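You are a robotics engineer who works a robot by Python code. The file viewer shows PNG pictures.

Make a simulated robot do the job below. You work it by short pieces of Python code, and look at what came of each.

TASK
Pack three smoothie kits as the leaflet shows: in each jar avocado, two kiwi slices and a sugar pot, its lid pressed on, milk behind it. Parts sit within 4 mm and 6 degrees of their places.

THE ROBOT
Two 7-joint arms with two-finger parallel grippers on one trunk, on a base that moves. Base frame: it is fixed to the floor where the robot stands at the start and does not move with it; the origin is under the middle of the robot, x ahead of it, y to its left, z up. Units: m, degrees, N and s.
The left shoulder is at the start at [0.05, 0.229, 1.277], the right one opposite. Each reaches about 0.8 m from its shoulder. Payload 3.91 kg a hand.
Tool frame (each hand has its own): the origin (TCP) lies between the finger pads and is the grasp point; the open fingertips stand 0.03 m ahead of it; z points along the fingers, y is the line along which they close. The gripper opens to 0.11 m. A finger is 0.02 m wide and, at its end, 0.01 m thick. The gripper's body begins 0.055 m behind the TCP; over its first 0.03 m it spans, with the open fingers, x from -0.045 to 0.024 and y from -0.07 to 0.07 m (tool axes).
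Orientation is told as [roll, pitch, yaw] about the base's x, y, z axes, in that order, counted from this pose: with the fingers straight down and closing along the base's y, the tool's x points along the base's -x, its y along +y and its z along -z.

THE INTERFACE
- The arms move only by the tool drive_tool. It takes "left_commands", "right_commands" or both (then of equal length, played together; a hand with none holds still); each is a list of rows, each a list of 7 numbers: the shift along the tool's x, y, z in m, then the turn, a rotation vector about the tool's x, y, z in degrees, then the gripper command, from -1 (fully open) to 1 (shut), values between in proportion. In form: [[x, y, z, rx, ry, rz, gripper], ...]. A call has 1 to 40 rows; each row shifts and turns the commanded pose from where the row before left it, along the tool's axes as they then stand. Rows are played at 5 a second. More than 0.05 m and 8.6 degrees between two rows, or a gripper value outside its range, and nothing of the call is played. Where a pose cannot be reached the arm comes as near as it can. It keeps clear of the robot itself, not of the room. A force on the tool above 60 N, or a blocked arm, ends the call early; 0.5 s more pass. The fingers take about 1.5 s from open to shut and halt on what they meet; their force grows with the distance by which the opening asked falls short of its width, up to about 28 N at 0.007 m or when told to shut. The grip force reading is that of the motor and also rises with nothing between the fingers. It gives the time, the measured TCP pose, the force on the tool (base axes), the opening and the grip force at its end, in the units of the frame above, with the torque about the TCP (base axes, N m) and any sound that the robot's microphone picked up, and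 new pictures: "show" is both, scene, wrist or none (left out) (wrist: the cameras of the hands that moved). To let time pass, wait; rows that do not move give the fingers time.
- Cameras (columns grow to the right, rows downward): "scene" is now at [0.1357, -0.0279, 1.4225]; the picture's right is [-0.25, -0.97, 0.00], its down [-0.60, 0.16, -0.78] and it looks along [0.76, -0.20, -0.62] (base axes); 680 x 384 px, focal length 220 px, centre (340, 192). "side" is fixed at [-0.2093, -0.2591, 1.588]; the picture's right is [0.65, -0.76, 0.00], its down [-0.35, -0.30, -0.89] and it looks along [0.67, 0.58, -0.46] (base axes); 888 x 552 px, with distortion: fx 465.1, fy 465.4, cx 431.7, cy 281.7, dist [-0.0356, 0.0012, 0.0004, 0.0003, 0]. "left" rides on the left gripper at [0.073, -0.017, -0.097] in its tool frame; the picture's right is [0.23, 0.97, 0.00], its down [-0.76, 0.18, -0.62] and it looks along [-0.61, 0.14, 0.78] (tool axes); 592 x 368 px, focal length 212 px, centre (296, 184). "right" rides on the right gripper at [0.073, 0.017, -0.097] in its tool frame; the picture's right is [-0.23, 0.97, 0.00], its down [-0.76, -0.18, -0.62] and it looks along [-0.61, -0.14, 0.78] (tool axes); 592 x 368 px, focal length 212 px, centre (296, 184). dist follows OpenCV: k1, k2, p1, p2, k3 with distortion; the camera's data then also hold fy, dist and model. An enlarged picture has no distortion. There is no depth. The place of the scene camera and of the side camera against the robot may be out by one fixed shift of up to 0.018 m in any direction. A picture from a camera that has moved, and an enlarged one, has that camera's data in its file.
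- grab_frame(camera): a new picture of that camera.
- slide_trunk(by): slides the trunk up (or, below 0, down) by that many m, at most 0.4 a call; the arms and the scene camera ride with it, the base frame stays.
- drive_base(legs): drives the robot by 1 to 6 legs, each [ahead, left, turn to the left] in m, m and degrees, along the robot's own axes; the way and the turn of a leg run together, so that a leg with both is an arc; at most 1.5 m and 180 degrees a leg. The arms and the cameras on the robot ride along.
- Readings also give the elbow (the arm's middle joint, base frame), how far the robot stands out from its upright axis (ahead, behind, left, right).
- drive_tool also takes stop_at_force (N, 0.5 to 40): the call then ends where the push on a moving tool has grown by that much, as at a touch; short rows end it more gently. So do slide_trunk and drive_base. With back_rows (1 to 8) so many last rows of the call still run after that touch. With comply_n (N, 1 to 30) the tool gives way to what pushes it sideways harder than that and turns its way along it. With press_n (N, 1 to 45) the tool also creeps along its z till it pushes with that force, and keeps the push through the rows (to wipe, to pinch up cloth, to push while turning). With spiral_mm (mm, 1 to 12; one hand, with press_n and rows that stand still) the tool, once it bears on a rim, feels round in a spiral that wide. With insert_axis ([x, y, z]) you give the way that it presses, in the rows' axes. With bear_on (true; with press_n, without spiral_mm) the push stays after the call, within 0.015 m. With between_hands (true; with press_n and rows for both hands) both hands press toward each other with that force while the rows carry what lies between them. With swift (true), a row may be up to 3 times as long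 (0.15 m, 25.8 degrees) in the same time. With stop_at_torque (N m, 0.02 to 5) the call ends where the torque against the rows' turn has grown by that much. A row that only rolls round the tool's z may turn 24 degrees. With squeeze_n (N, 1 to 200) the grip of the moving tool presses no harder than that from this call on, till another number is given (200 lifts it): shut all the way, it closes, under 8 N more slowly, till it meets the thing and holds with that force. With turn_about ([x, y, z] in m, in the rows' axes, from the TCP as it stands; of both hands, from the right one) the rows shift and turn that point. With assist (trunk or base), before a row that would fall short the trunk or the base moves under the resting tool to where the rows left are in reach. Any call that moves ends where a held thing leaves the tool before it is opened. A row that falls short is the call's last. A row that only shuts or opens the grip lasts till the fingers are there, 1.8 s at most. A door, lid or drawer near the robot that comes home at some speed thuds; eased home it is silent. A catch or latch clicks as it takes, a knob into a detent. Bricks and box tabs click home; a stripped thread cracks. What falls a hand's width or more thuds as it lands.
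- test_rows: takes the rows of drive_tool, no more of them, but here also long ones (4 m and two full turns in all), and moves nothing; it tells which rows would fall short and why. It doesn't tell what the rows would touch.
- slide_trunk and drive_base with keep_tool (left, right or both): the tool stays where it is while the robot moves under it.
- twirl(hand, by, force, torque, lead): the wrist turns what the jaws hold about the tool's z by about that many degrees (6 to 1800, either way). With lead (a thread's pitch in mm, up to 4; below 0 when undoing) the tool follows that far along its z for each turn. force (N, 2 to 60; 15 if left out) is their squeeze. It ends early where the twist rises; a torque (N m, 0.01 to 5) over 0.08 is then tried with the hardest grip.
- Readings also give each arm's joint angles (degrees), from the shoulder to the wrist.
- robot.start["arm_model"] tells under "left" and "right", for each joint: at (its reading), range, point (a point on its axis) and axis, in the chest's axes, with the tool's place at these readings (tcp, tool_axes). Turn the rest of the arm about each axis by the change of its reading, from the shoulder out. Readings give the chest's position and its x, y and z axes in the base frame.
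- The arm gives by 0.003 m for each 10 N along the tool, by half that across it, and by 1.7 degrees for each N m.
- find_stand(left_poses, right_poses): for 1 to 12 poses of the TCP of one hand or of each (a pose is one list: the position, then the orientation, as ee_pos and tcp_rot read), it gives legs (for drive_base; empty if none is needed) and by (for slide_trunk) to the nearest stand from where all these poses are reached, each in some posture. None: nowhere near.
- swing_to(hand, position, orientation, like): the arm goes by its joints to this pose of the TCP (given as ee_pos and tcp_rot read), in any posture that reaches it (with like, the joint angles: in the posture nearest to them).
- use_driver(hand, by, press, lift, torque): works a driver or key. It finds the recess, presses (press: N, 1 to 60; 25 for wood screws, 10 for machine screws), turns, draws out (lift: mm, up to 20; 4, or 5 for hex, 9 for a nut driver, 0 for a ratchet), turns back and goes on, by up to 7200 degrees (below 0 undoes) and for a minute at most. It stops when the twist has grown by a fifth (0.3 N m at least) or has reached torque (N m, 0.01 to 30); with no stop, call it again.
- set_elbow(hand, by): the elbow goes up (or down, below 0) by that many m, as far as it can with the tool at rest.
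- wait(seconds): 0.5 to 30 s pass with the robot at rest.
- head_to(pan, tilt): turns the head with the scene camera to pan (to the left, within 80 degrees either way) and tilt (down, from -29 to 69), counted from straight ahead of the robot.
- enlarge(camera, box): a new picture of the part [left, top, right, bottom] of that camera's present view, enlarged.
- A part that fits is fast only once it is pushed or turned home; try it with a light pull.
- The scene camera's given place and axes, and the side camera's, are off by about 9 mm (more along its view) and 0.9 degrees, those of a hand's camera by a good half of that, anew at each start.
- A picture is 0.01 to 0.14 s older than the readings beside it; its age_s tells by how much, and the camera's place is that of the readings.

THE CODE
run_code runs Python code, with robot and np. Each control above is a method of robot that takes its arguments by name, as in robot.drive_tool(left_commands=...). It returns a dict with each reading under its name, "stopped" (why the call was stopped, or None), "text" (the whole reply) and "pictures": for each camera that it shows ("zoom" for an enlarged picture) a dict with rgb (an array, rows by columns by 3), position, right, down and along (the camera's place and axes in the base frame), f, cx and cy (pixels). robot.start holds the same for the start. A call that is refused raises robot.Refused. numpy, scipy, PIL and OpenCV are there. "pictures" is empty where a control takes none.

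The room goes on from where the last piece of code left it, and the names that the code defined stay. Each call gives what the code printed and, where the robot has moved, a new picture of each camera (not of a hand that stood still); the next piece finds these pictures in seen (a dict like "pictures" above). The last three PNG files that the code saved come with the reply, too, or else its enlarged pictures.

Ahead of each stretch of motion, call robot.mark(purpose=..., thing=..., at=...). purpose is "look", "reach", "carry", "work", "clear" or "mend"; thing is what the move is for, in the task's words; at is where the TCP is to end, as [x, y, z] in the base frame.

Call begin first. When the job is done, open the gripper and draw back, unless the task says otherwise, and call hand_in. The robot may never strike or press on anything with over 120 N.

Request:
begin()

```text
The code runs in /workdir/runs/start0.
time_s: 0.0
left_ee_pos: [0.4513, 0.1955, 0.9603]
left_tcp_rot: [0.0, 0.0, 0.0]
left_wrist_force: [0.0, -0.1, -0.3]
left_torque: [-0.02, -0.01, 0.03]
left_grip_width: 0.11
left_finger_force: 0.1
left_joint angles: [52.2, 40.6, -62.9, 99.9, 62.7, -94.9, 51.3]
left_elbow: [0.2487, 0.4159, 1.1312]
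right_ee_pos: [0.3827, -0.167, 0.963]
right_tcp_rot: [0.0, 0.0, 0.0]
right_wrist_force: [0.7, -0.3, 0.5]
right_torque: [0.01, -0.03, -0.02]
right_grip_width: 0.1102
right_finger_force: 0.1
right_joint angles: [28.1, 30.2, -38.7, 115.5, 44.6, -114.2, 50.5]
right_elbow: [0.1935, -0.3729, 1.0428]
trunk travel left (down, up): [-0.497, 0.006]
robot x, y, heading: [-0.0022, 0.001, -0.0]
stands out: [0.5, 0.295, 0.489, 0.445]
chest position: [0.0001, -0.0005, 1.2772]
chest axes: [[1.0, 0.0, 0.0], [0.0, 1.0, 0.0], [0.0, 0.0, 1.0]]
head pan, tilt: [-14.7, 38.6]
at 0 s; pictures: scene, right, left, side
```

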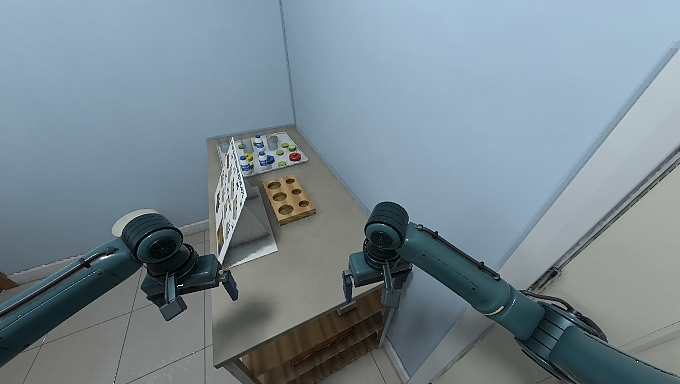

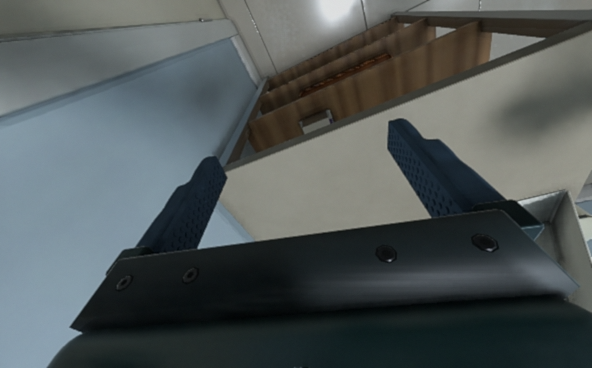

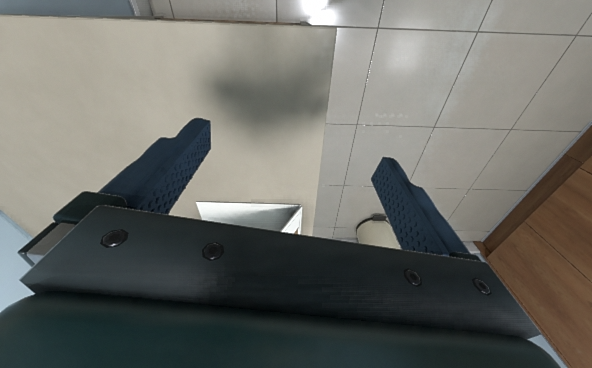

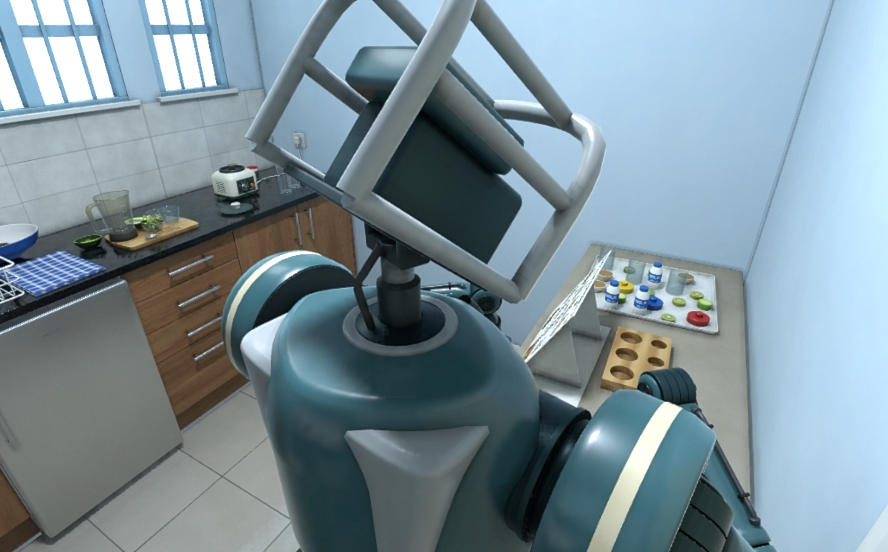

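```python
from PIL import Image
import json
print(robot.start.keys())
for k,v in robot.start['pictures'].items():
    print(k,{a:(b if a!='rgb' else b.shape) for a,b in v.items()})
print(robot.start['arm_model'])
r=robot.enlarge(camera='scene',box=[195,120,335,270])
r=robot.enlarge(camera='side',box=[520,230,760,410])
r=robot.enlarge(camera='side',box=[590,245,730,345])
```

```text
dict_keys(['stopped', 'text', 'time_s', 'left_ee_pos', 'left_tcp_rot', 'left_wrist_force', 'left_torque', 'left_grip_width', 'left_finger_force', 'left_joint angles', 'left_elbow', 'right_ee_pos', 'right_tcp_rot', 'right_wrist_force', 'right_torque', 'right_grip_width', 'right_finger_force', 'right_joint angles', 'right_elbow', 'trunk travel left (down, up)', 'robot x, y, heading', 'stands out', 'chest position', 'chest axes', 'head pan, tilt', 'pictures', 'arm_model'])
scene {'position': array([ 0.1357, -0.0279,  1.4225]), 'right': array([-0.2543, -0.9671,  0.    ]), 'down': array([-0.6031,  0.1586, -0.7817]), 'along': array([ 0.756 , -0.1988, -0.6236]), 'f': 220.3, 'cx': 340.0, 'cy': 192.0, 'age_s': 0.045, 'rgb': (384, 680, 3)}
right {'position': array([ 0.3085, -0.1512,  1.0579]), 'right': array([ 0.2268,  0.9739, -0.0018]), 'down': array([ 0.762 , -0.1764,  0.623 ]), 'along': array([ 0.6064, -0.1426, -0.7822]), 'f': 212.3, 'cx': 296.0, 'cy': 184.0, 'age_s': 0.039, 'rgb': (368, 592, 3)}
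left {'position': array([0.3787, 0.1771, 1.0562]), 'right': array([-0.2269,  0.9739, -0.0013]), 'down': array([0.7619, 0.1783, 0.6227]), 'along': array([ 0.6067,  0.1403, -0.7825]), 'f': 212.3, 'cx': 296.0, 'cy': 184.0, 'age_s': 0.027, 'rgb': (368, 592, 3)}
side {'position': array([-0.2093, -0.2591,  1.588 ]), 'right': array([ 0.6544, -0.7561,  0.    ]), 'down': array([-0.3493, -0.3024, -0.8869]), 'along': array([ 0.6706,  0.5804, -0.462 ]), 'f': 465.1, 'cx': 431.7, 'cy': 281.7, 'fy': 465.4, 'dist': array([-0.0356,  0.0012,  0.0004,  0.0003,  0.    ]), 'model': 'radial', 'age_s': 0.042, 'rgb': (552, 888, 3)}
{'left': {'at': [52.17, 40.63, -62.87, 99.93, 62.66, -94.87, 51.31], 'range': [[-66.0, 170.0], [-23.0, 147.0], [-147.0, 147.0], [2.0, 144.0], [-164.0, 164.0], [-115.0, 115.0], [-172.0, 172.0]], 'point': [[0.05, 0.1646, 0.0], [0.05, 0.229, 0.0], [0.1058, 0.2896, -0.0433], [0.2506, 0.4173, -0.1442], [0.3247, 0.3532, -0.1452], [0.4518, 0.1946, -0.1278], [0.4518, 0.1946, -0.1828]], 'axis': [[0.0, -1.0, 0.0], [0.6133, 0.0, 0.7899], [-0.5995, -0.6511, 0.4654], [-0.3112, -0.3461, -0.8851], [-0.6229, 0.7776, -0.085], [-0.7805, -0.6252, 0.0], [0.0, 0.0001, 1.0]], 'slides': [False, False, False, False, False, False, False], 'tcp': [0.4518, 0.1945, -0.3178], 'tool_axes': [[-1.0, -0.0001, 0.0], [-0.0001, 1.0, -0.0001], [0.0, -0.0001, -1.0]]}, 'right': {'at': [28.1, 30.19, -38.69, 115.49, 44.62, -114.19, 50.53], 'range': [[-66.0, 170.0], [-23.0, 147.0], [-147.0, 147.0], [2.0, 144.0], [-164.0, 164.0], [-115.0, 115.0], [-172.0, 172.0]], 'point': [[0.05, -0.1646, 0.0], [0.05, -0.229, 0.0], [0.0879, -0.2758, -0.0709], [0.193, -0.3741, -0.2346], [0.2632, -0.3109, -0.2082], [0.3815, -0.1673, -0.1246], [0.3815, -0.1673, -0.1796]], 'axis': [[0.0, -1.0, 0.0], [-0.8821, 0.0, -0.4711], [0.4072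, -0.5029, -0.7625], [0.3665, -0.6747, 0.6407], [0.5799, 0.7042, 0.4098], [0.772, -0.6357, 0.0], [-0.0001, 0.0, -1.0]], 'slides': [False, False, False, False, False, False, False], 'tcp': [0.3815, -0.1673, -0.3146], 'tool_axes': [[-1.0, 0.0, 0.0001], [0.0, 1.0, 0.0], [-0.0001, 0.0, -1.0]]}}
at 0 s; pictures: 002_zoom.png, 003_zoom.png, 004_zoom.png
```

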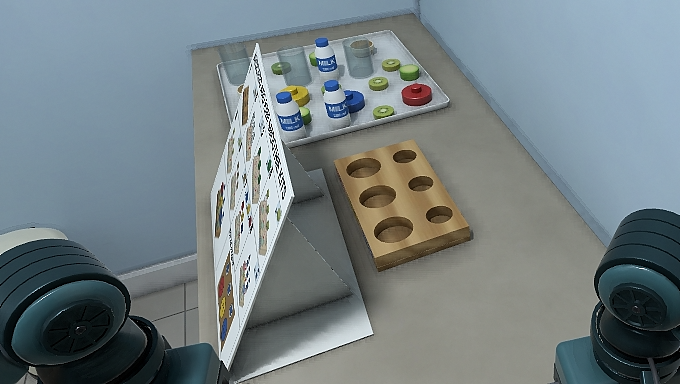

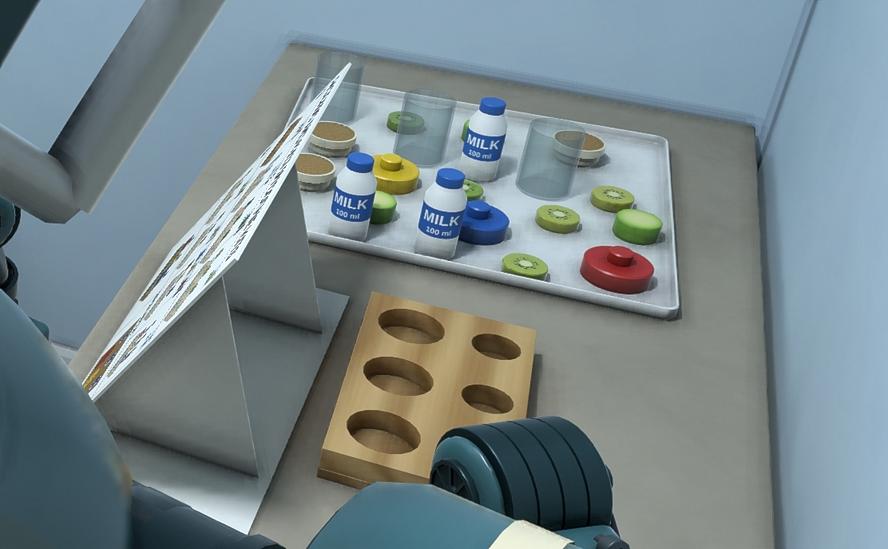

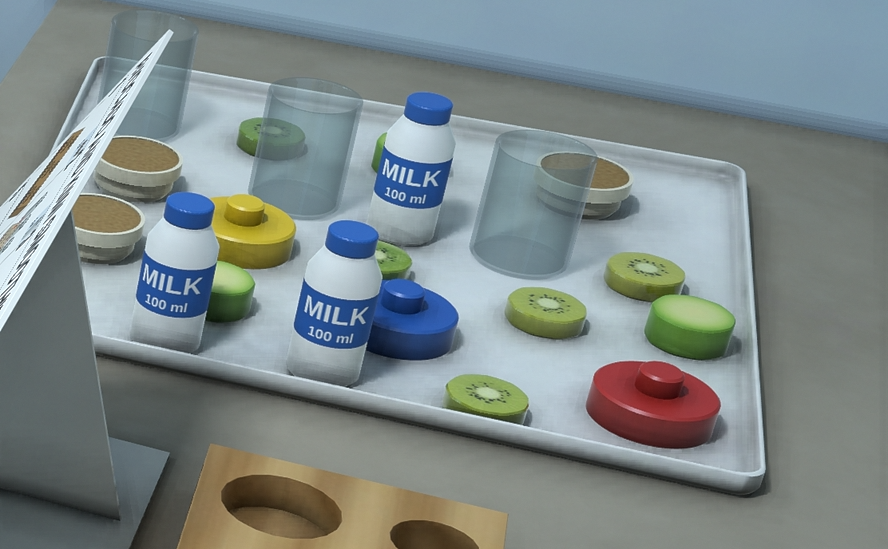

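```python
import cv2
def ray(c,u,v):
    fx=c['f']; fy=c.get('fy',fx)
    x=(u-c['cx'])/fx; y=(v-c['cy'])/fy
    if 'dist' in c and c['dist'] is not None and np.any(c['dist']):
        p=cv2.undistortPoints(np.array([[[u,v]]],float),np.array([[fx,0,c['cx']],[0,fy,c['cy']],[0,0,1]]),np.array(c['dist'],float))[0,0]
        x,y=p
    d=np.array(c['along'])+x*np.array(c['right'])+y*np.array(c['down'])
    return np.array(c['position'],float),d/np.linalg.norm(d)
def onz(c,u,v,z):
    o,d=ray(c,u,v); return o+d*(z-o[2])/d[2]
def proj(c,P):
    P=np.array(P,float); q=P-np.array(c['position'])
    x=q@np.array(c['right']); y=q@np.array(c['down']); z=q@np.array(c['along'])
    x=x/z; y=y/z
    if 'dist' in c and c['dist'] is not None and np.any(c['dist']):
        k1,k2,p1,p2,k3=c['dist']; r2=x*x+y*y; s=1+k1*r2+k2*r2**2+k3*r2**3
        x,y=x*s+2*p1*x*y+p2*(r2+2*x*x), y*s+p1*(r2+2*y*y)+2*p2*x*y
    return np.stack([c['cx']+c['f']*x,c['cy']+c.get('fy',c['f'])*y],-1)
def tri(*obs):
    A=np.zeros((3,3)); b=np.zeros(3); R=[]
    for c,u,v in obs:
        o,d=ray(c,u,v); M=np.eye(3)-np.outer(d,d); A+=M; b+=M@o; R.append((o,d))
    P=np.linalg.solve(A,b)
    return P,[round(float(np.linalg.norm(np.cross(P-o,d))),4) for o,d in R]
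S0=robot.start['pictures']
zs=robot.enlarge(camera='scene',box=[195,120,335,270])['pictures']['zoom']
zd=robot.enlarge(camera='side',box=[520,230,760,410])['pictures']['zoom']
print({a:b for a,b in zs.items() if a!='rgb'})
for n,a,b in [('tablefarL',(191,47),(289,40)),('tablefarR',(416,12),(757,124)),('rackFL',(334,160),(372,292)),('rackFR',(413,140),(536,328)),('red knob',(417,88),(621,253)),('cap',(322,41),(492,102)),('leaf top far',(257,43),(351,64)),('leaf top near',(294,197),(237,259)),('traynearR',(449,103),(679,314))]:
    print(n,*tri((zs,*a),(zd,*b)))
```

```text
{'position': array([ 0.1357, -0.0279,  1.4225]), 'right': array([-0.2543, -0.9671,  0.    ]), 'down': array([-0.6031,  0.1586, -0.7817]), 'along': array([ 0.756 , -0.1988, -0.6236]), 'f': 563.8, 'cx': 532.0, 'cy': 184.3, 'age_s': 0.045}
tablefarL [2.41157787 0.72062718 0.49065419] [0.0012, 0.0012]
tablefarR [ 1.97152715 -0.11666278  0.72224917] [0.0105, 0.0105]
rackFL [1.16831519 0.12444505 0.73740258] [0.0128, 0.0128]
rackFR [ 1.16834039 -0.04115278  0.76137895] [0.0144, 0.0144]
red knob [ 1.39908205 -0.06957537  0.75655678] [0.0123, 0.0123]
cap [1.66941115 0.15680207 0.78215158] [0.0081, 0.0081]
leaf top far [1.35933045 0.24880388 0.91883314] [0.0036, 0.0036]
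leaf top near [0.70910779 0.10619066 1.0036231 ] [0.0135, 0.0135]
traynearR [ 1.3782071  -0.14202737  0.71625114] [0.0131, 0.0131]
at 0 s; pictures: 005_zoom.png, 006_zoom.png
```

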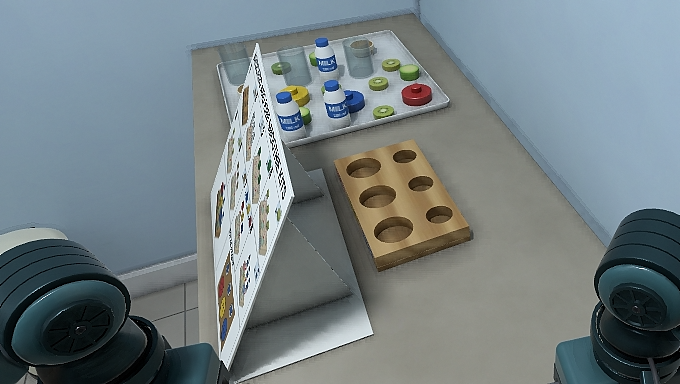

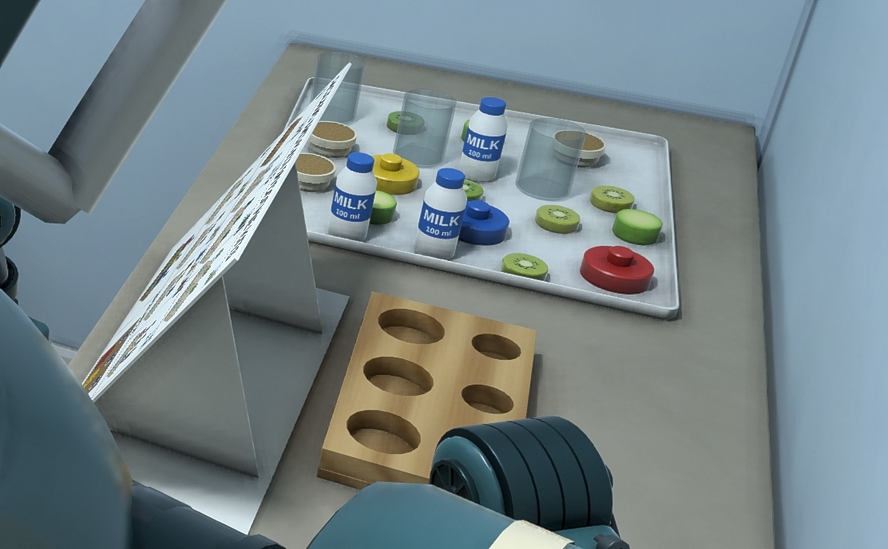

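```python
print(tri((S0['scene'],214,366),(S0['left'],336,27)))
print(tri((S0['scene'],277,250),(S0['left'],196,202)))
print(tri((S0['scene'],222,269),(S0['left'],302,205)))
for z in (0.75,0.8):
    print(z)
    for n,u,v in [('nearL',214,366),('farL',207,138),('farR',294,124),('right edge',370,213),('nearEdge',380,286),('rackNL',279,224),('rackNR',316,212),('rackFL',263,182),('rackFR',295,174),('standNR',277,250),('standNL',222,269)]:
        print(n,onz(S0['scene'],u,v,z).round(3))
    for n,u,v in [('nearL',336,27),('e',315,230),('e',0,15)]:
        print('left',n,onz(S0['left'],u,v,z).round(3))
print('floor', onz(S0['scene'],207,224,0),onz(S0['scene'],10,282,0),onz(S0['scene'],120,250,0))
r=robot.enlarge(camera='scene',box=[0,170,260,384])
r=robot.enlarge(camera='side',box=[0,150,400,552])
r=robot.enlarge(camera='left',box=[300,0,592,368])
```

```text
(array([0.37511175, 0.23252212, 0.73358991]), [0.0067, 0.0067])
(array([0.65425619, 0.0658851 , 0.78994107]), [0.0063, 0.0063])
(array([0.62303304, 0.24169288, 0.78867129]), [0.0057, 0.0057])
0.75
nearL [0.366 0.232 0.75 ]
farL [1.782 0.511 0.75 ]
farR [ 1.886 -0.108  0.75 ]
right edge [ 0.775 -0.332  0.75 ]
nearEdge [ 0.454 -0.243  0.75 ]
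rackNL [0.81  0.056 0.75 ]
rackNR [ 0.841 -0.104  0.75 ]
rackFL [1.133 0.123 0.75 ]
rackFR [ 1.166 -0.045  0.75 ]
standNR [0.679 0.069 0.75 ]
standNL [0.647 0.253 0.75 ]
left nearL [0.379 0.224 0.75 ]
left e [0.734 0.303 0.75 ]
left e [ 0.455 -0.149  0.75 ]
0.8
nearL [0.349 0.213 0.8  ]
farL [1.659 0.471 0.8  ]
farR [ 1.756 -0.103  0.8  ]
right edge [ 0.728 -0.309  0.8  ]
nearEdge [ 0.43  -0.227  0.8  ]
rackNL [0.76 0.05 0.8 ]
rackNR [ 0.789 -0.099  0.8  ]
rackFL [1.059 0.112 0.8  ]
rackFR [ 1.089 -0.044  0.8  ]
standNR [0.639 0.062 0.8  ]
standNL [0.609 0.232 0.8  ]
left nearL [0.379 0.217 0.8  ]
left e [0.676 0.282 0.8  ]
left e [ 0.442 -0.096  0.8  ]
floor [1.72179424 0.75962079 0.        ] [1.47914066 1.95535836 0.        ] [1.59553269 1.35915756 0.        ]
at 0 s; pictures: 007_zoom.png, 008_zoom.png, 009_zoom.png
```

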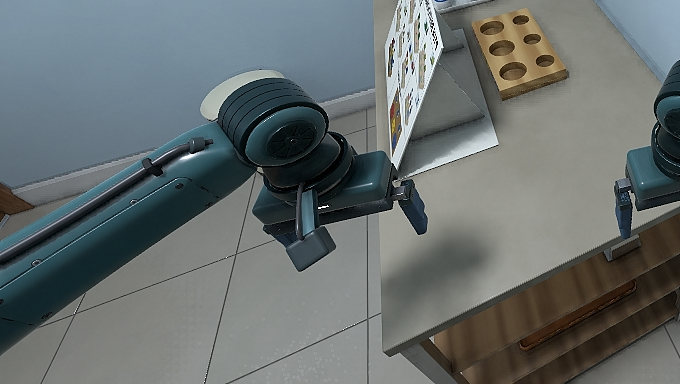

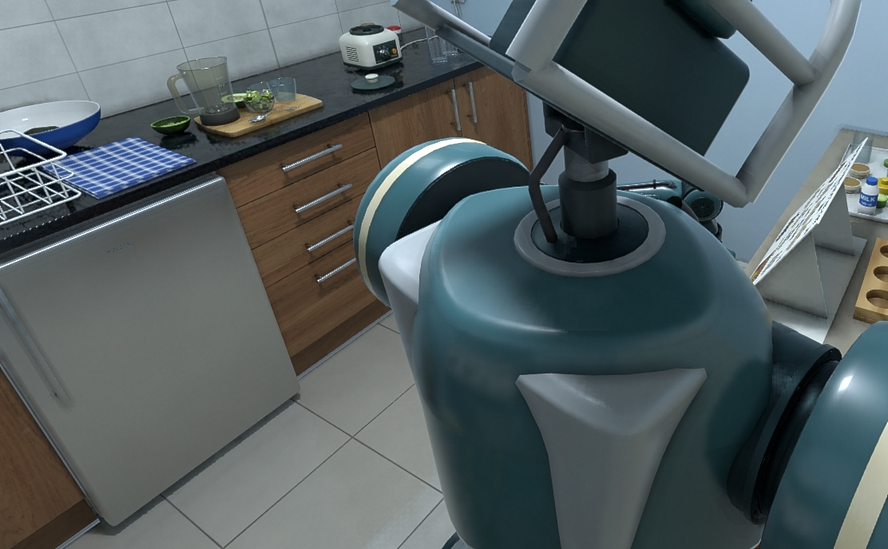

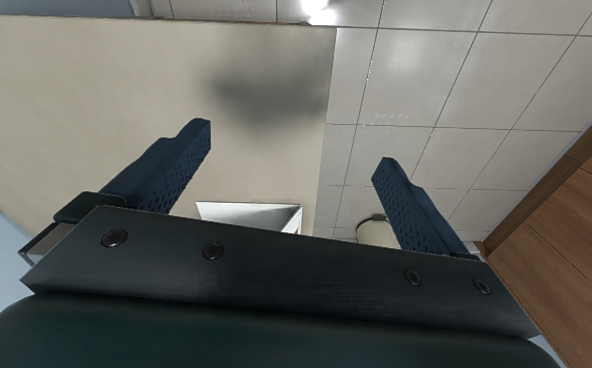

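```python
robot.mark(purpose='look',thing='floor in front of the leaflet',at=[0.4513,0.1955,0.9603])
r=robot.head_to(pan=50,tilt=38)
print(r['text'])
S1=r['pictures']['scene']
```

```text
time_s: 1.8
left_ee_pos: [0.4513, 0.1955, 0.9603]
left_tcp_rot: [0.0, 0.0, 0.0]
left_wrist_force: [0.5, -0.3, -0.1]
left_torque: [0.0, 0.03, -0.04]
left_grip_width: 0.11
left_finger_force: 0.0
left_joint angles: [52.2, 40.6, -62.9, 99.9, 62.7, -94.9, 51.3]
left_elbow: [0.2487, 0.4159, 1.1312]
right_ee_pos: [0.3827, -0.167, 0.963]
right_tcp_rot: [0.0, 0.0, 0.0]
right_wrist_force: [0.5, -0.3, -0.2]
right_torque: [0.05, -0.01, 0.01]
right_grip_width: 0.1102
right_finger_force: 0.1
right_joint angles: [28.1, 30.2, -38.7, 115.5, 44.6, -114.2, 50.5]
right_elbow: [0.1935, -0.3729, 1.0428]
trunk travel left (down, up): [-0.497, 0.006]
robot x, y, heading: [-0.0022, 0.001, -0.0]
stands out: [0.5, 0.295, 0.489, 0.445]
chest position: [0.0001, -0.0005, 1.2772]
chest axes: [[1.0, 0.0, 0.0], [0.0, 1.0, 0.0], [0.0, 0.0, 1.0]]
head pan, tilt: [49.9, 37.9]
at 2 s; pictures: scene, side
```

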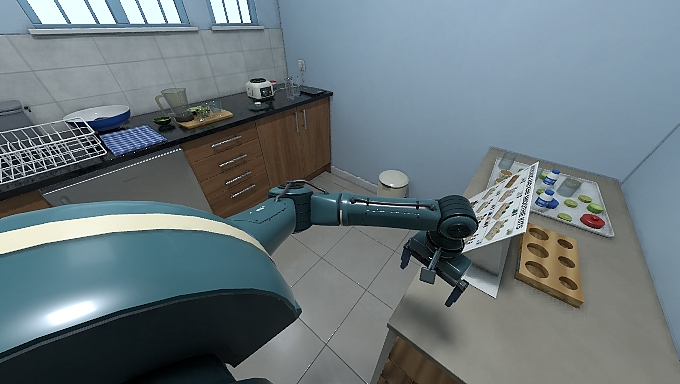

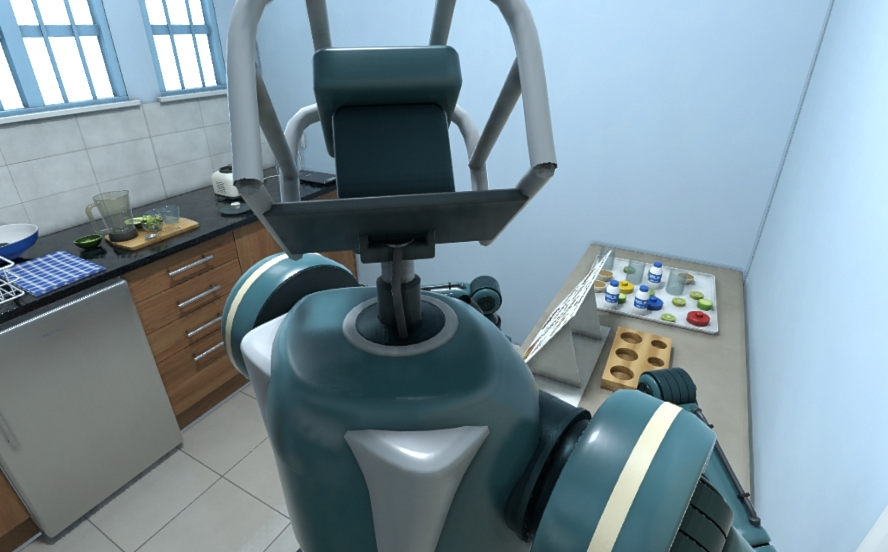

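```python
print({a:b for a,b in S1.items() if a!='rgb'})
for n,u,v,z in [('counter foot far',330,172,0),('counter foot',230,217,0),('counter top far',332,93,0.9),('counter top near',0,195,0.9),('bin top',393,178,0.3),('bin top',393,178,0.4),('bin top',393,178,0.45),('tableNL',388,324,.78),('tableFL',491,147,.78),('tableFR',621,182,.78),('wallfoot',376,194,0)]:
    print(n,z,onz(S1,u,v,z).round(3))
print(onz(S0['side'],182,445,0),onz(S0['side'],55,543,0))
print(tri((S1,393,178),(S0['scene'],134,223)))
print(tri((S1,393,178),(S0['left'],375,235)))
z1=robot.enlarge(camera='scene',box=[440,130,640,320])['pictures']['zoom']
z2=robot.enlarge(camera='scene',box=[455,155,555,255])['pictures']['zoom']
z3=robot.enlarge(camera='scene',box=[320,140,450,260])['pictures']['zoom']
```

```text
{'position': array([0.1005, 0.0847, 1.4238]), 'right': array([ 0.7652, -0.6437,  0.    ]), 'down': array([-0.3958, -0.4705, -0.7886]), 'along': array([ 0.5077,  0.6035, -0.6149]), 'f': 220.3, 'cx': 340.0, 'cy': 192.0, 'age_s': 0.025}
counter foot far 0 [1.434 1.855 0.   ]
counter foot 0 [0.264 1.846 0.   ]
counter top far 0.9 [1.423 1.77  0.9  ]
counter top near 0.9 [-0.468  1.416  0.9  ]
bin top 0.3 [1.527 1.037 0.3  ]
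bin top 0.4 [1.4   0.952 0.4  ]
bin top 0.45 [1.337 0.91  0.45 ]
tableNL 0.78 [0.359 0.192 0.78 ]
tableFL 0.78 [1.68  0.451 0.78 ]
tableFR 0.78 [ 1.77  -0.133  0.78 ]
wallfoot 0 [1.541 1.215 0.   ]
[1.77627699e-01 1.54769131e+00 2.22044605e-16] [-3.43499255e-01  1.42915836e+00  2.22044605e-16]
(array([1.1445236 , 0.78084711, 0.60479939]), [0.0027, 0.0027])
(array([0.1810788 , 0.08107282, 1.29730121]), [0.0849, 0.0849])
at 2 s; pictures: 012_zoom.png, 013_zoom.png, 014_zoom.png
```

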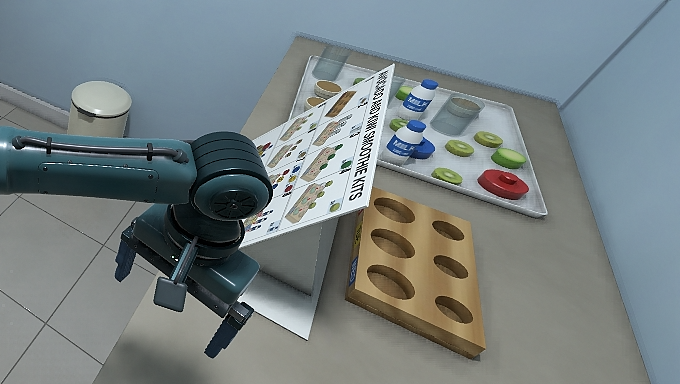

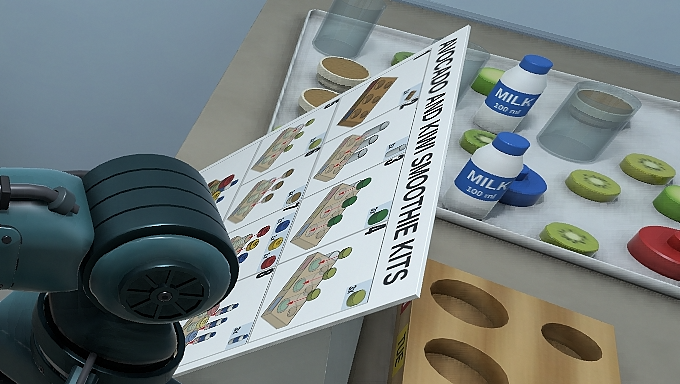

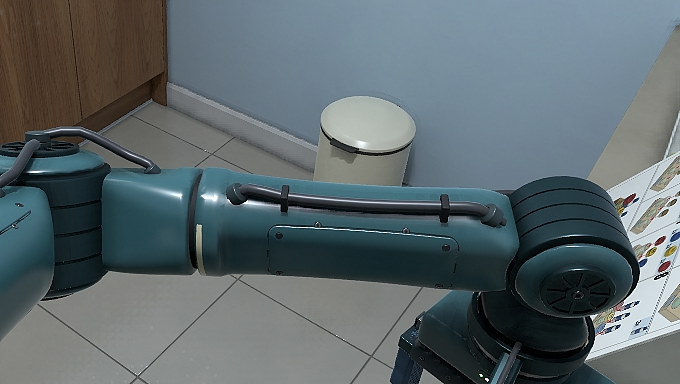

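```python
def arc(dx,dy,th):
    t=np.radians(th)
    if abs(t)<1e-6: return [dx,dy,0]
    V=np.array([[np.sin(t),-(1-np.cos(t))],[1-np.cos(t),np.sin(t)]])/t
    v=np.linalg.solve(V,[dx,dy]); return [float(v[0]),float(v[1]),th]
O=np.array([0.37,0.215]); TH=11.3
ah=np.array([np.cos(np.radians(TH)),np.sin(np.radians(TH))]); bh=np.array([-ah[1],ah[0]])
w1=O-0.405*ah+0.45*bh; w2=O+0.50*ah+0.62*bh
legs=[[float(w1[0]),float(w1[1]),0],arc(*(w2-w1),TH-90)]
print(w1,w2,legs)
robot.mark(purpose='look',thing='leaflet',at=[float(w2[0]+0.28),float(w2[1]-0.40),0.96])
robot.head_to(pan=0,tilt=42)
r=robot.drive_base(legs=legs)
print(r['text'])
S2=r['pictures']['scene']
```

```text
[-0.1153247   0.57691841] [0.73882072 0.92095416] [[-0.11532470162051128, 0.5769184079277562, 0], [0.4791507234524901, 0.8747794922672407, -78.7]]
time_s: 16.8
left_ee_pos: [1.0181, 0.5094, 0.9608]
left_tcp_rot: [0.0, 0.0, -79.5]
left_wrist_force: [-0.3, -0.1, 0.4]
left_torque: [-0.02, -0.02, 0.01]
left_grip_width: 0.11
left_finger_force: 0.2
left_joint angles: [52.2, 40.6, -62.9, 99.9, 62.7, -94.9, 51.3]
left_elbow: [1.1977, 0.747, 1.1326]
right_ee_pos: [0.6497, 0.512, 0.9627]
right_tcp_rot: [0.0, -0.1, -79.6]
right_wrist_force: [0.9, -0.3, -0.3]
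right_torque: [-0.03, -0.02, 0.0]
right_grip_width: 0.1102
right_finger_force: 0.1
right_joint angles: [28.1, 30.2, -38.7, 115.5, 44.6, -114.2, 50.5]
right_elbow: [0.4114, 0.6578, 1.0418]
trunk travel left (down, up): [-0.497, 0.006]
robot x, y, heading: [0.7461, 0.9175, -79.6]
stands out: [0.5, 0.295, 0.489, 0.445]
chest position: [0.7444, 0.9179, 1.277]
chest axes: [[0.1824, -0.9832, 0.0002], [0.9832, 0.1824, -0.0002], [0.0001, 0.0002, 1.0]]
head pan, tilt: [0.1, 41.9]
cut short: leg 2
at 17 s; pictures: scene, right, left, side
```

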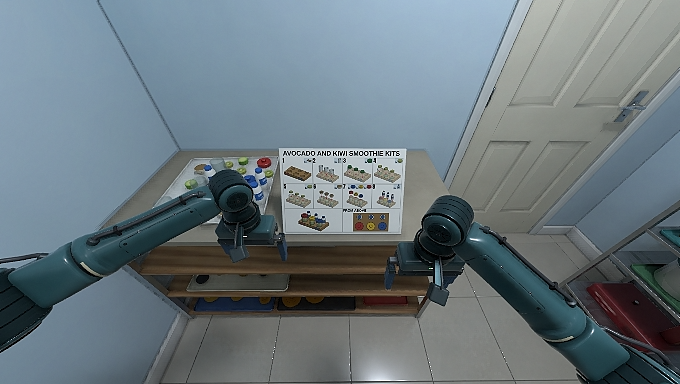

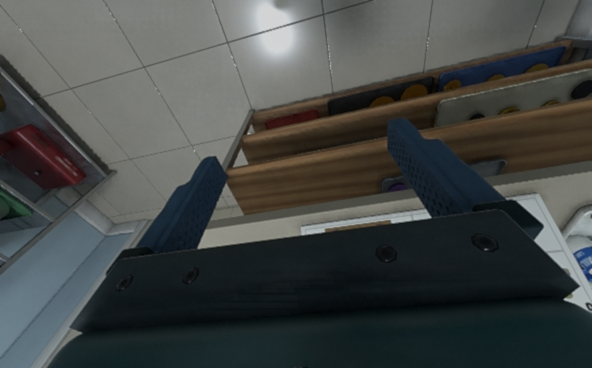

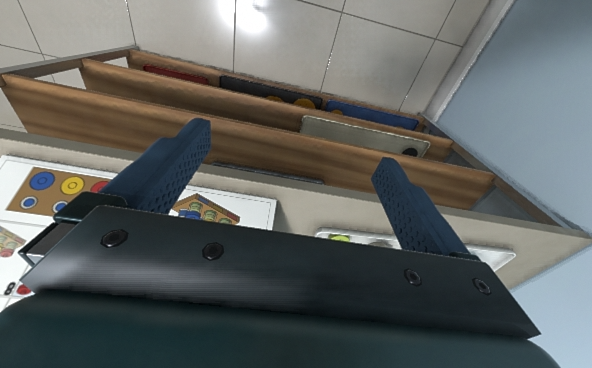

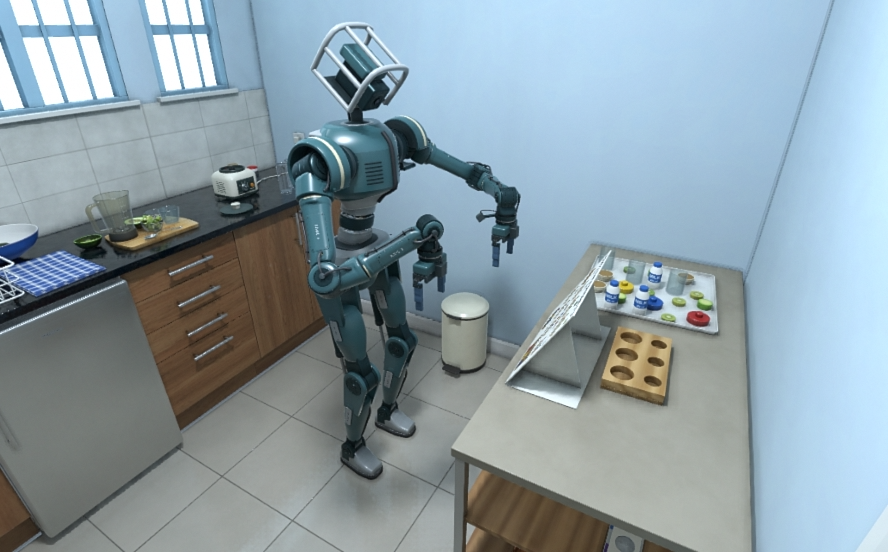

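```python
print(r['stopped'])
za=robot.enlarge(camera='scene',box=[270,145,415,237])['pictures']['zoom']
zb=robot.enlarge(camera='scene',box=[278,152,346,210])['pictures']['zoom']
zc=robot.enlarge(camera='scene',box=[340,152,408,210])['pictures']['zoom']
```

```text
None
at 17 s; pictures: 018_zoom.png, 019_zoom.png, 020_zoom.png
```

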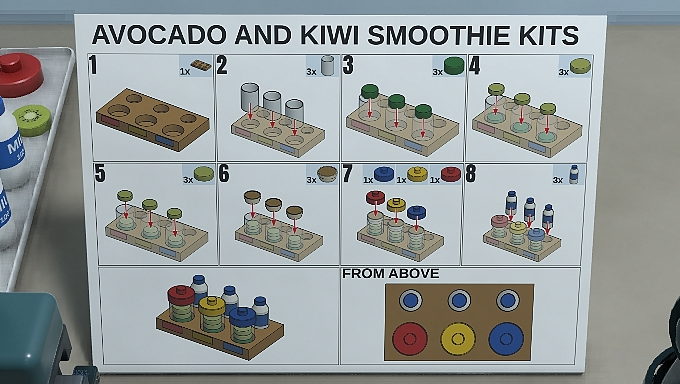

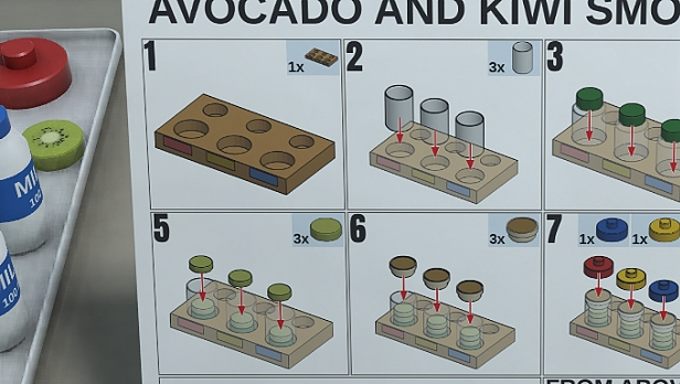

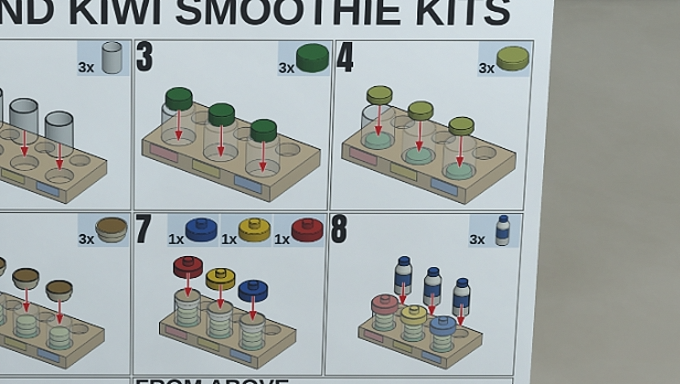

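```python
zb=robot.enlarge(camera='scene',box=[280,203,346,237])['pictures']['zoom']
zc=robot.enlarge(camera='scene',box=[340,203,406,237])['pictures']['zoom']
zc=robot.enlarge(camera='scene',box=[340,180,406,212])['pictures']['zoom']
```

```text
at 17 s; pictures: 021_zoom.png, 022_zoom.png, 023_zoom.png
```

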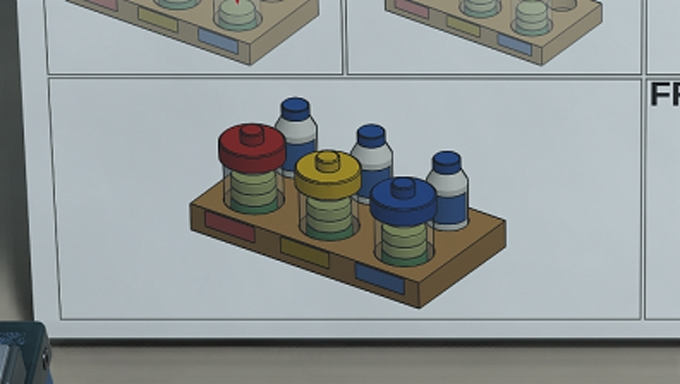

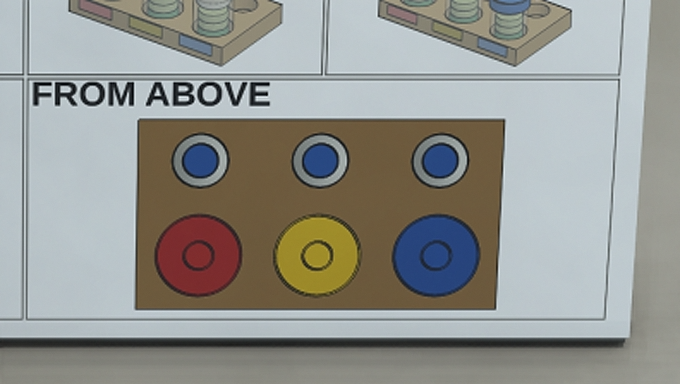

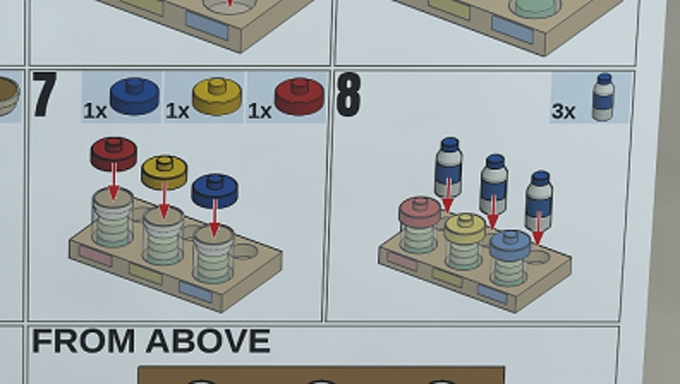

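```python
def Z(cam,box):
    return robot.enlarge(camera=cam,box=box)['pictures']['zoom']
zT2=Z('scene',[150,145,290,224])
zSide=Z('side',[440,230,760,480])
zRack=Z('side',[575,315,715,410])
def cd(c): return {a:(b.tolist() if hasattr(b,'tolist') else b) for a,b in c.items() if a!='rgb'}
print(cd(zT2),cd(zSide),zSide['rgb'].shape,cd(zRack),zRack['rgb'].shape)
```

```text
{'position': [0.7692, 0.7841, 1.4163], 'right': [-0.9829, -0.1844, 0.0002], 'down': [-0.1232, 0.6564, -0.7443], 'along': [0.1371, -0.7316, -0.6678], 'f': 1069.8, 'cx': 922.9, 'cy': 228.4, 'age_s': 0.04} {'position': [-0.2093, -0.2591, 1.588], 'right': [0.6544, -0.7561, 0.0], 'down': [-0.3493, -0.3024, -0.8869], 'along': [0.6706, 0.5804, -0.462], 'f': 999.3, 'cx': 73.6, 'cy': 113.2, 'age_s': 0.037} (549, 888, 3) {'position': [-0.2093, -0.2591, 1.588], 'right': [0.6544, -0.7561, 0.0], 'down': [-0.3493, -0.3024, -0.8869], 'along': [0.6706, 0.5804, -0.462], 'f': 2638.8, 'cx': -780.2, 'cy': -189.3, 'age_s': 0.037} (549, 888, 3)
at 17 s; pictures: 024_zoom.png, 025_zoom.png, 026_zoom.png
```

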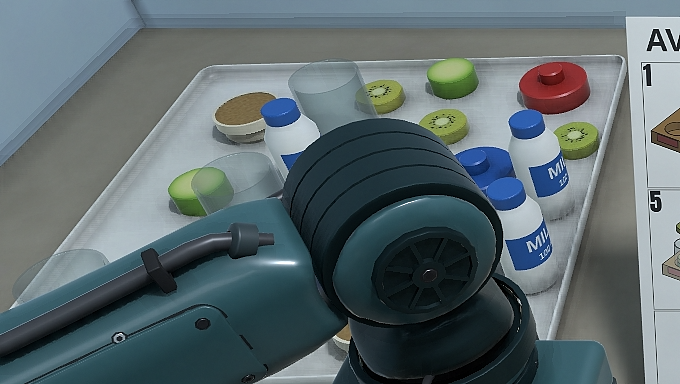

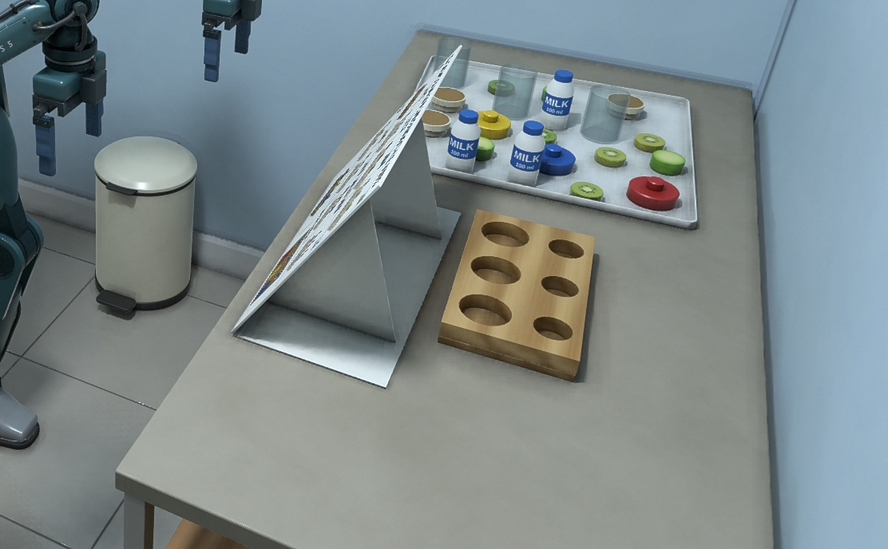

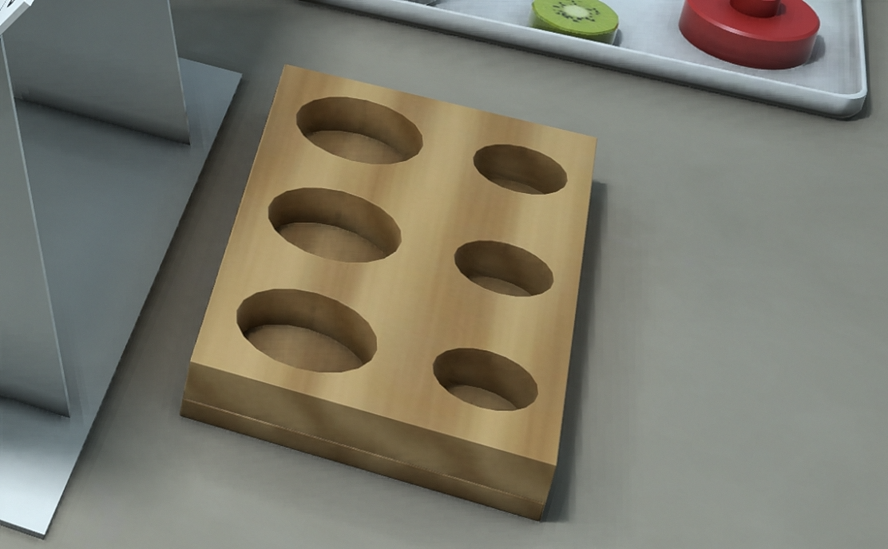

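```python
def tb(P): 
    P=np.array(P); return np.array([(P[:2]-O)@ah,(P[:2]-O)@bh,P[2]]).round(4)
for n,a,b in [('tablefarR',(144,28),(752,89)),('red knob',(550,69),(655,181)),('cap far',(281,108),(563,74)),('cap mid',(527,120),(533,125)),('cap near',(505,189),(469,114)),('leaf top far',(626,16),(461,45)),('kiwi',(576,133),(587,188)),('avo',(452,70),(668,157)),('kiwi',(442,122),(610,153)),('kiwi',(380,91),(649,139))]:
    P,e=tri((zT2,*a),(zSide,*b)); print(n,P.round(4),tb(P),e)
for n,a,b in [('leaf top near',(607,15),(381,187)),('leaf bot near',(584,372),(233,331))]:
    P,e=tri((za,*a),(zSide,*b)); print(n,P.round(4),tb(P),e)
for n,a,b in [('table NL',(463,241),(116,472)),('table FL',(95,240),(419,28))]:
    P,e=tri((S2,*a),(zSide,*b)); print(n,P.round(4),tb(P),e)
```

```text
tablefarR [ 1.8685 -0.1192  0.7634] [ 1.404  -0.6214  0.7634] [0.0093, 0.0093]
red knob [ 1.3314 -0.0766  0.7974] [ 0.8856 -0.4743  0.7974] [0.0072, 0.0072]
cap far [1.4815 0.1168 0.8623] [ 1.0707 -0.3141  0.8623] [0.0065, 0.0065]
cap mid [1.2579 0.0921 0.8631] [ 0.8466 -0.2945  0.8631] [0.0079, 0.0079]
cap near [1.2343 0.1815 0.8608] [ 0.8409 -0.2022  0.8608] [0.008, 0.008]
leaf top far [1.1005 0.1688 1.0275] [ 0.7073 -0.1884  1.0275] [0.0057, 0.0057]
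kiwi [1.2724e+00 5.0000e-04 7.8040e-01] [ 0.8429 -0.3872  0.7804] [0.0087, 0.0087]
avo [ 1.4432 -0.0707  0.7872] [ 0.9964 -0.4904  0.7872] [0.008, 0.008]
kiwi [1.4152 0.0059 0.7779] [ 0.984  -0.4098  0.7779] [0.0081, 0.0081]
kiwi [ 1.5051 -0.03    0.7795] [ 1.0651 -0.4626  0.7795] [0.0076, 0.0076]
leaf top near [0.6725 0.0866 1.0285] [ 0.2715 -0.1852  1.0285] [0.0094, 0.0094]
leaf bot near [0.6515 0.2417 0.7651] [ 0.2812 -0.029   0.7651] [0.0155, 0.0155]
table NL [0.413  0.2214 0.7376] [ 0.0435 -0.0022  0.7376] [0.0023, 0.0023]
table FL [1.7392 0.4726 0.7621] [ 1.3932 -0.0157  0.7621] [0.0131, 0.0131]
at 17 s; pictures: none, as the robot has not moved
```

```python
for n,u,v in [('J_red',360,130),('J_yel',335,225),('J_blu',307,330),('M_red',520,169),('M_yel',504,268),('M_blu',485,379),('c',285,65),('c',596,138),('c',556,465),('c',190,361)]:
    print(n,tb(onz(zRack,u,v,0.795)))
for n,u,v in [('stand',241,74),('stand',45,535),('rack bottom',542,520),('rack bottom',181,415)]:
    print(n,tb(onz(zRack,u,v,0.762)))
zb=Z('side',[270,200,530,490])
zh=Z('side',[390,170,540,320])
zu=Z('side',[270,10,540,300])
print(robot.test_rows(left_commands=[[0,0,-0.2,0,0,0,-1]]))
```

```text
J_red [ 0.6427 -0.3035  0.795 ]
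J_yel [ 0.5483 -0.306   0.795 ]
J_blu [ 0.4548 -0.3084  0.795 ]
M_red [ 0.6461 -0.381   0.795 ]
M_yel [ 0.5522 -0.3836  0.795 ]
M_blu [ 0.458  -0.3858  0.795 ]
c [ 0.6888 -0.2577  0.795 ]
c [ 0.6961 -0.4125  0.795 ]
c [ 0.4108 -0.4202  0.795 ]
c [ 0.4042 -0.2651  0.795 ]
stand [ 0.7228 -0.2337  0.762 ]
stand [ 0.2938 -0.2306  0.762 ]
rack bottom [ 0.413  -0.4214  0.762 ]
rack bottom [ 0.406 -0.266  0.762]
{'stopped': None, 'text': 'every row is in reach', 'every row is in reach': '', 'pictures': {}}
at 17 s; pictures: scene, side, 027_zoom.png, 028_zoom.png, 029_zoom.png
```

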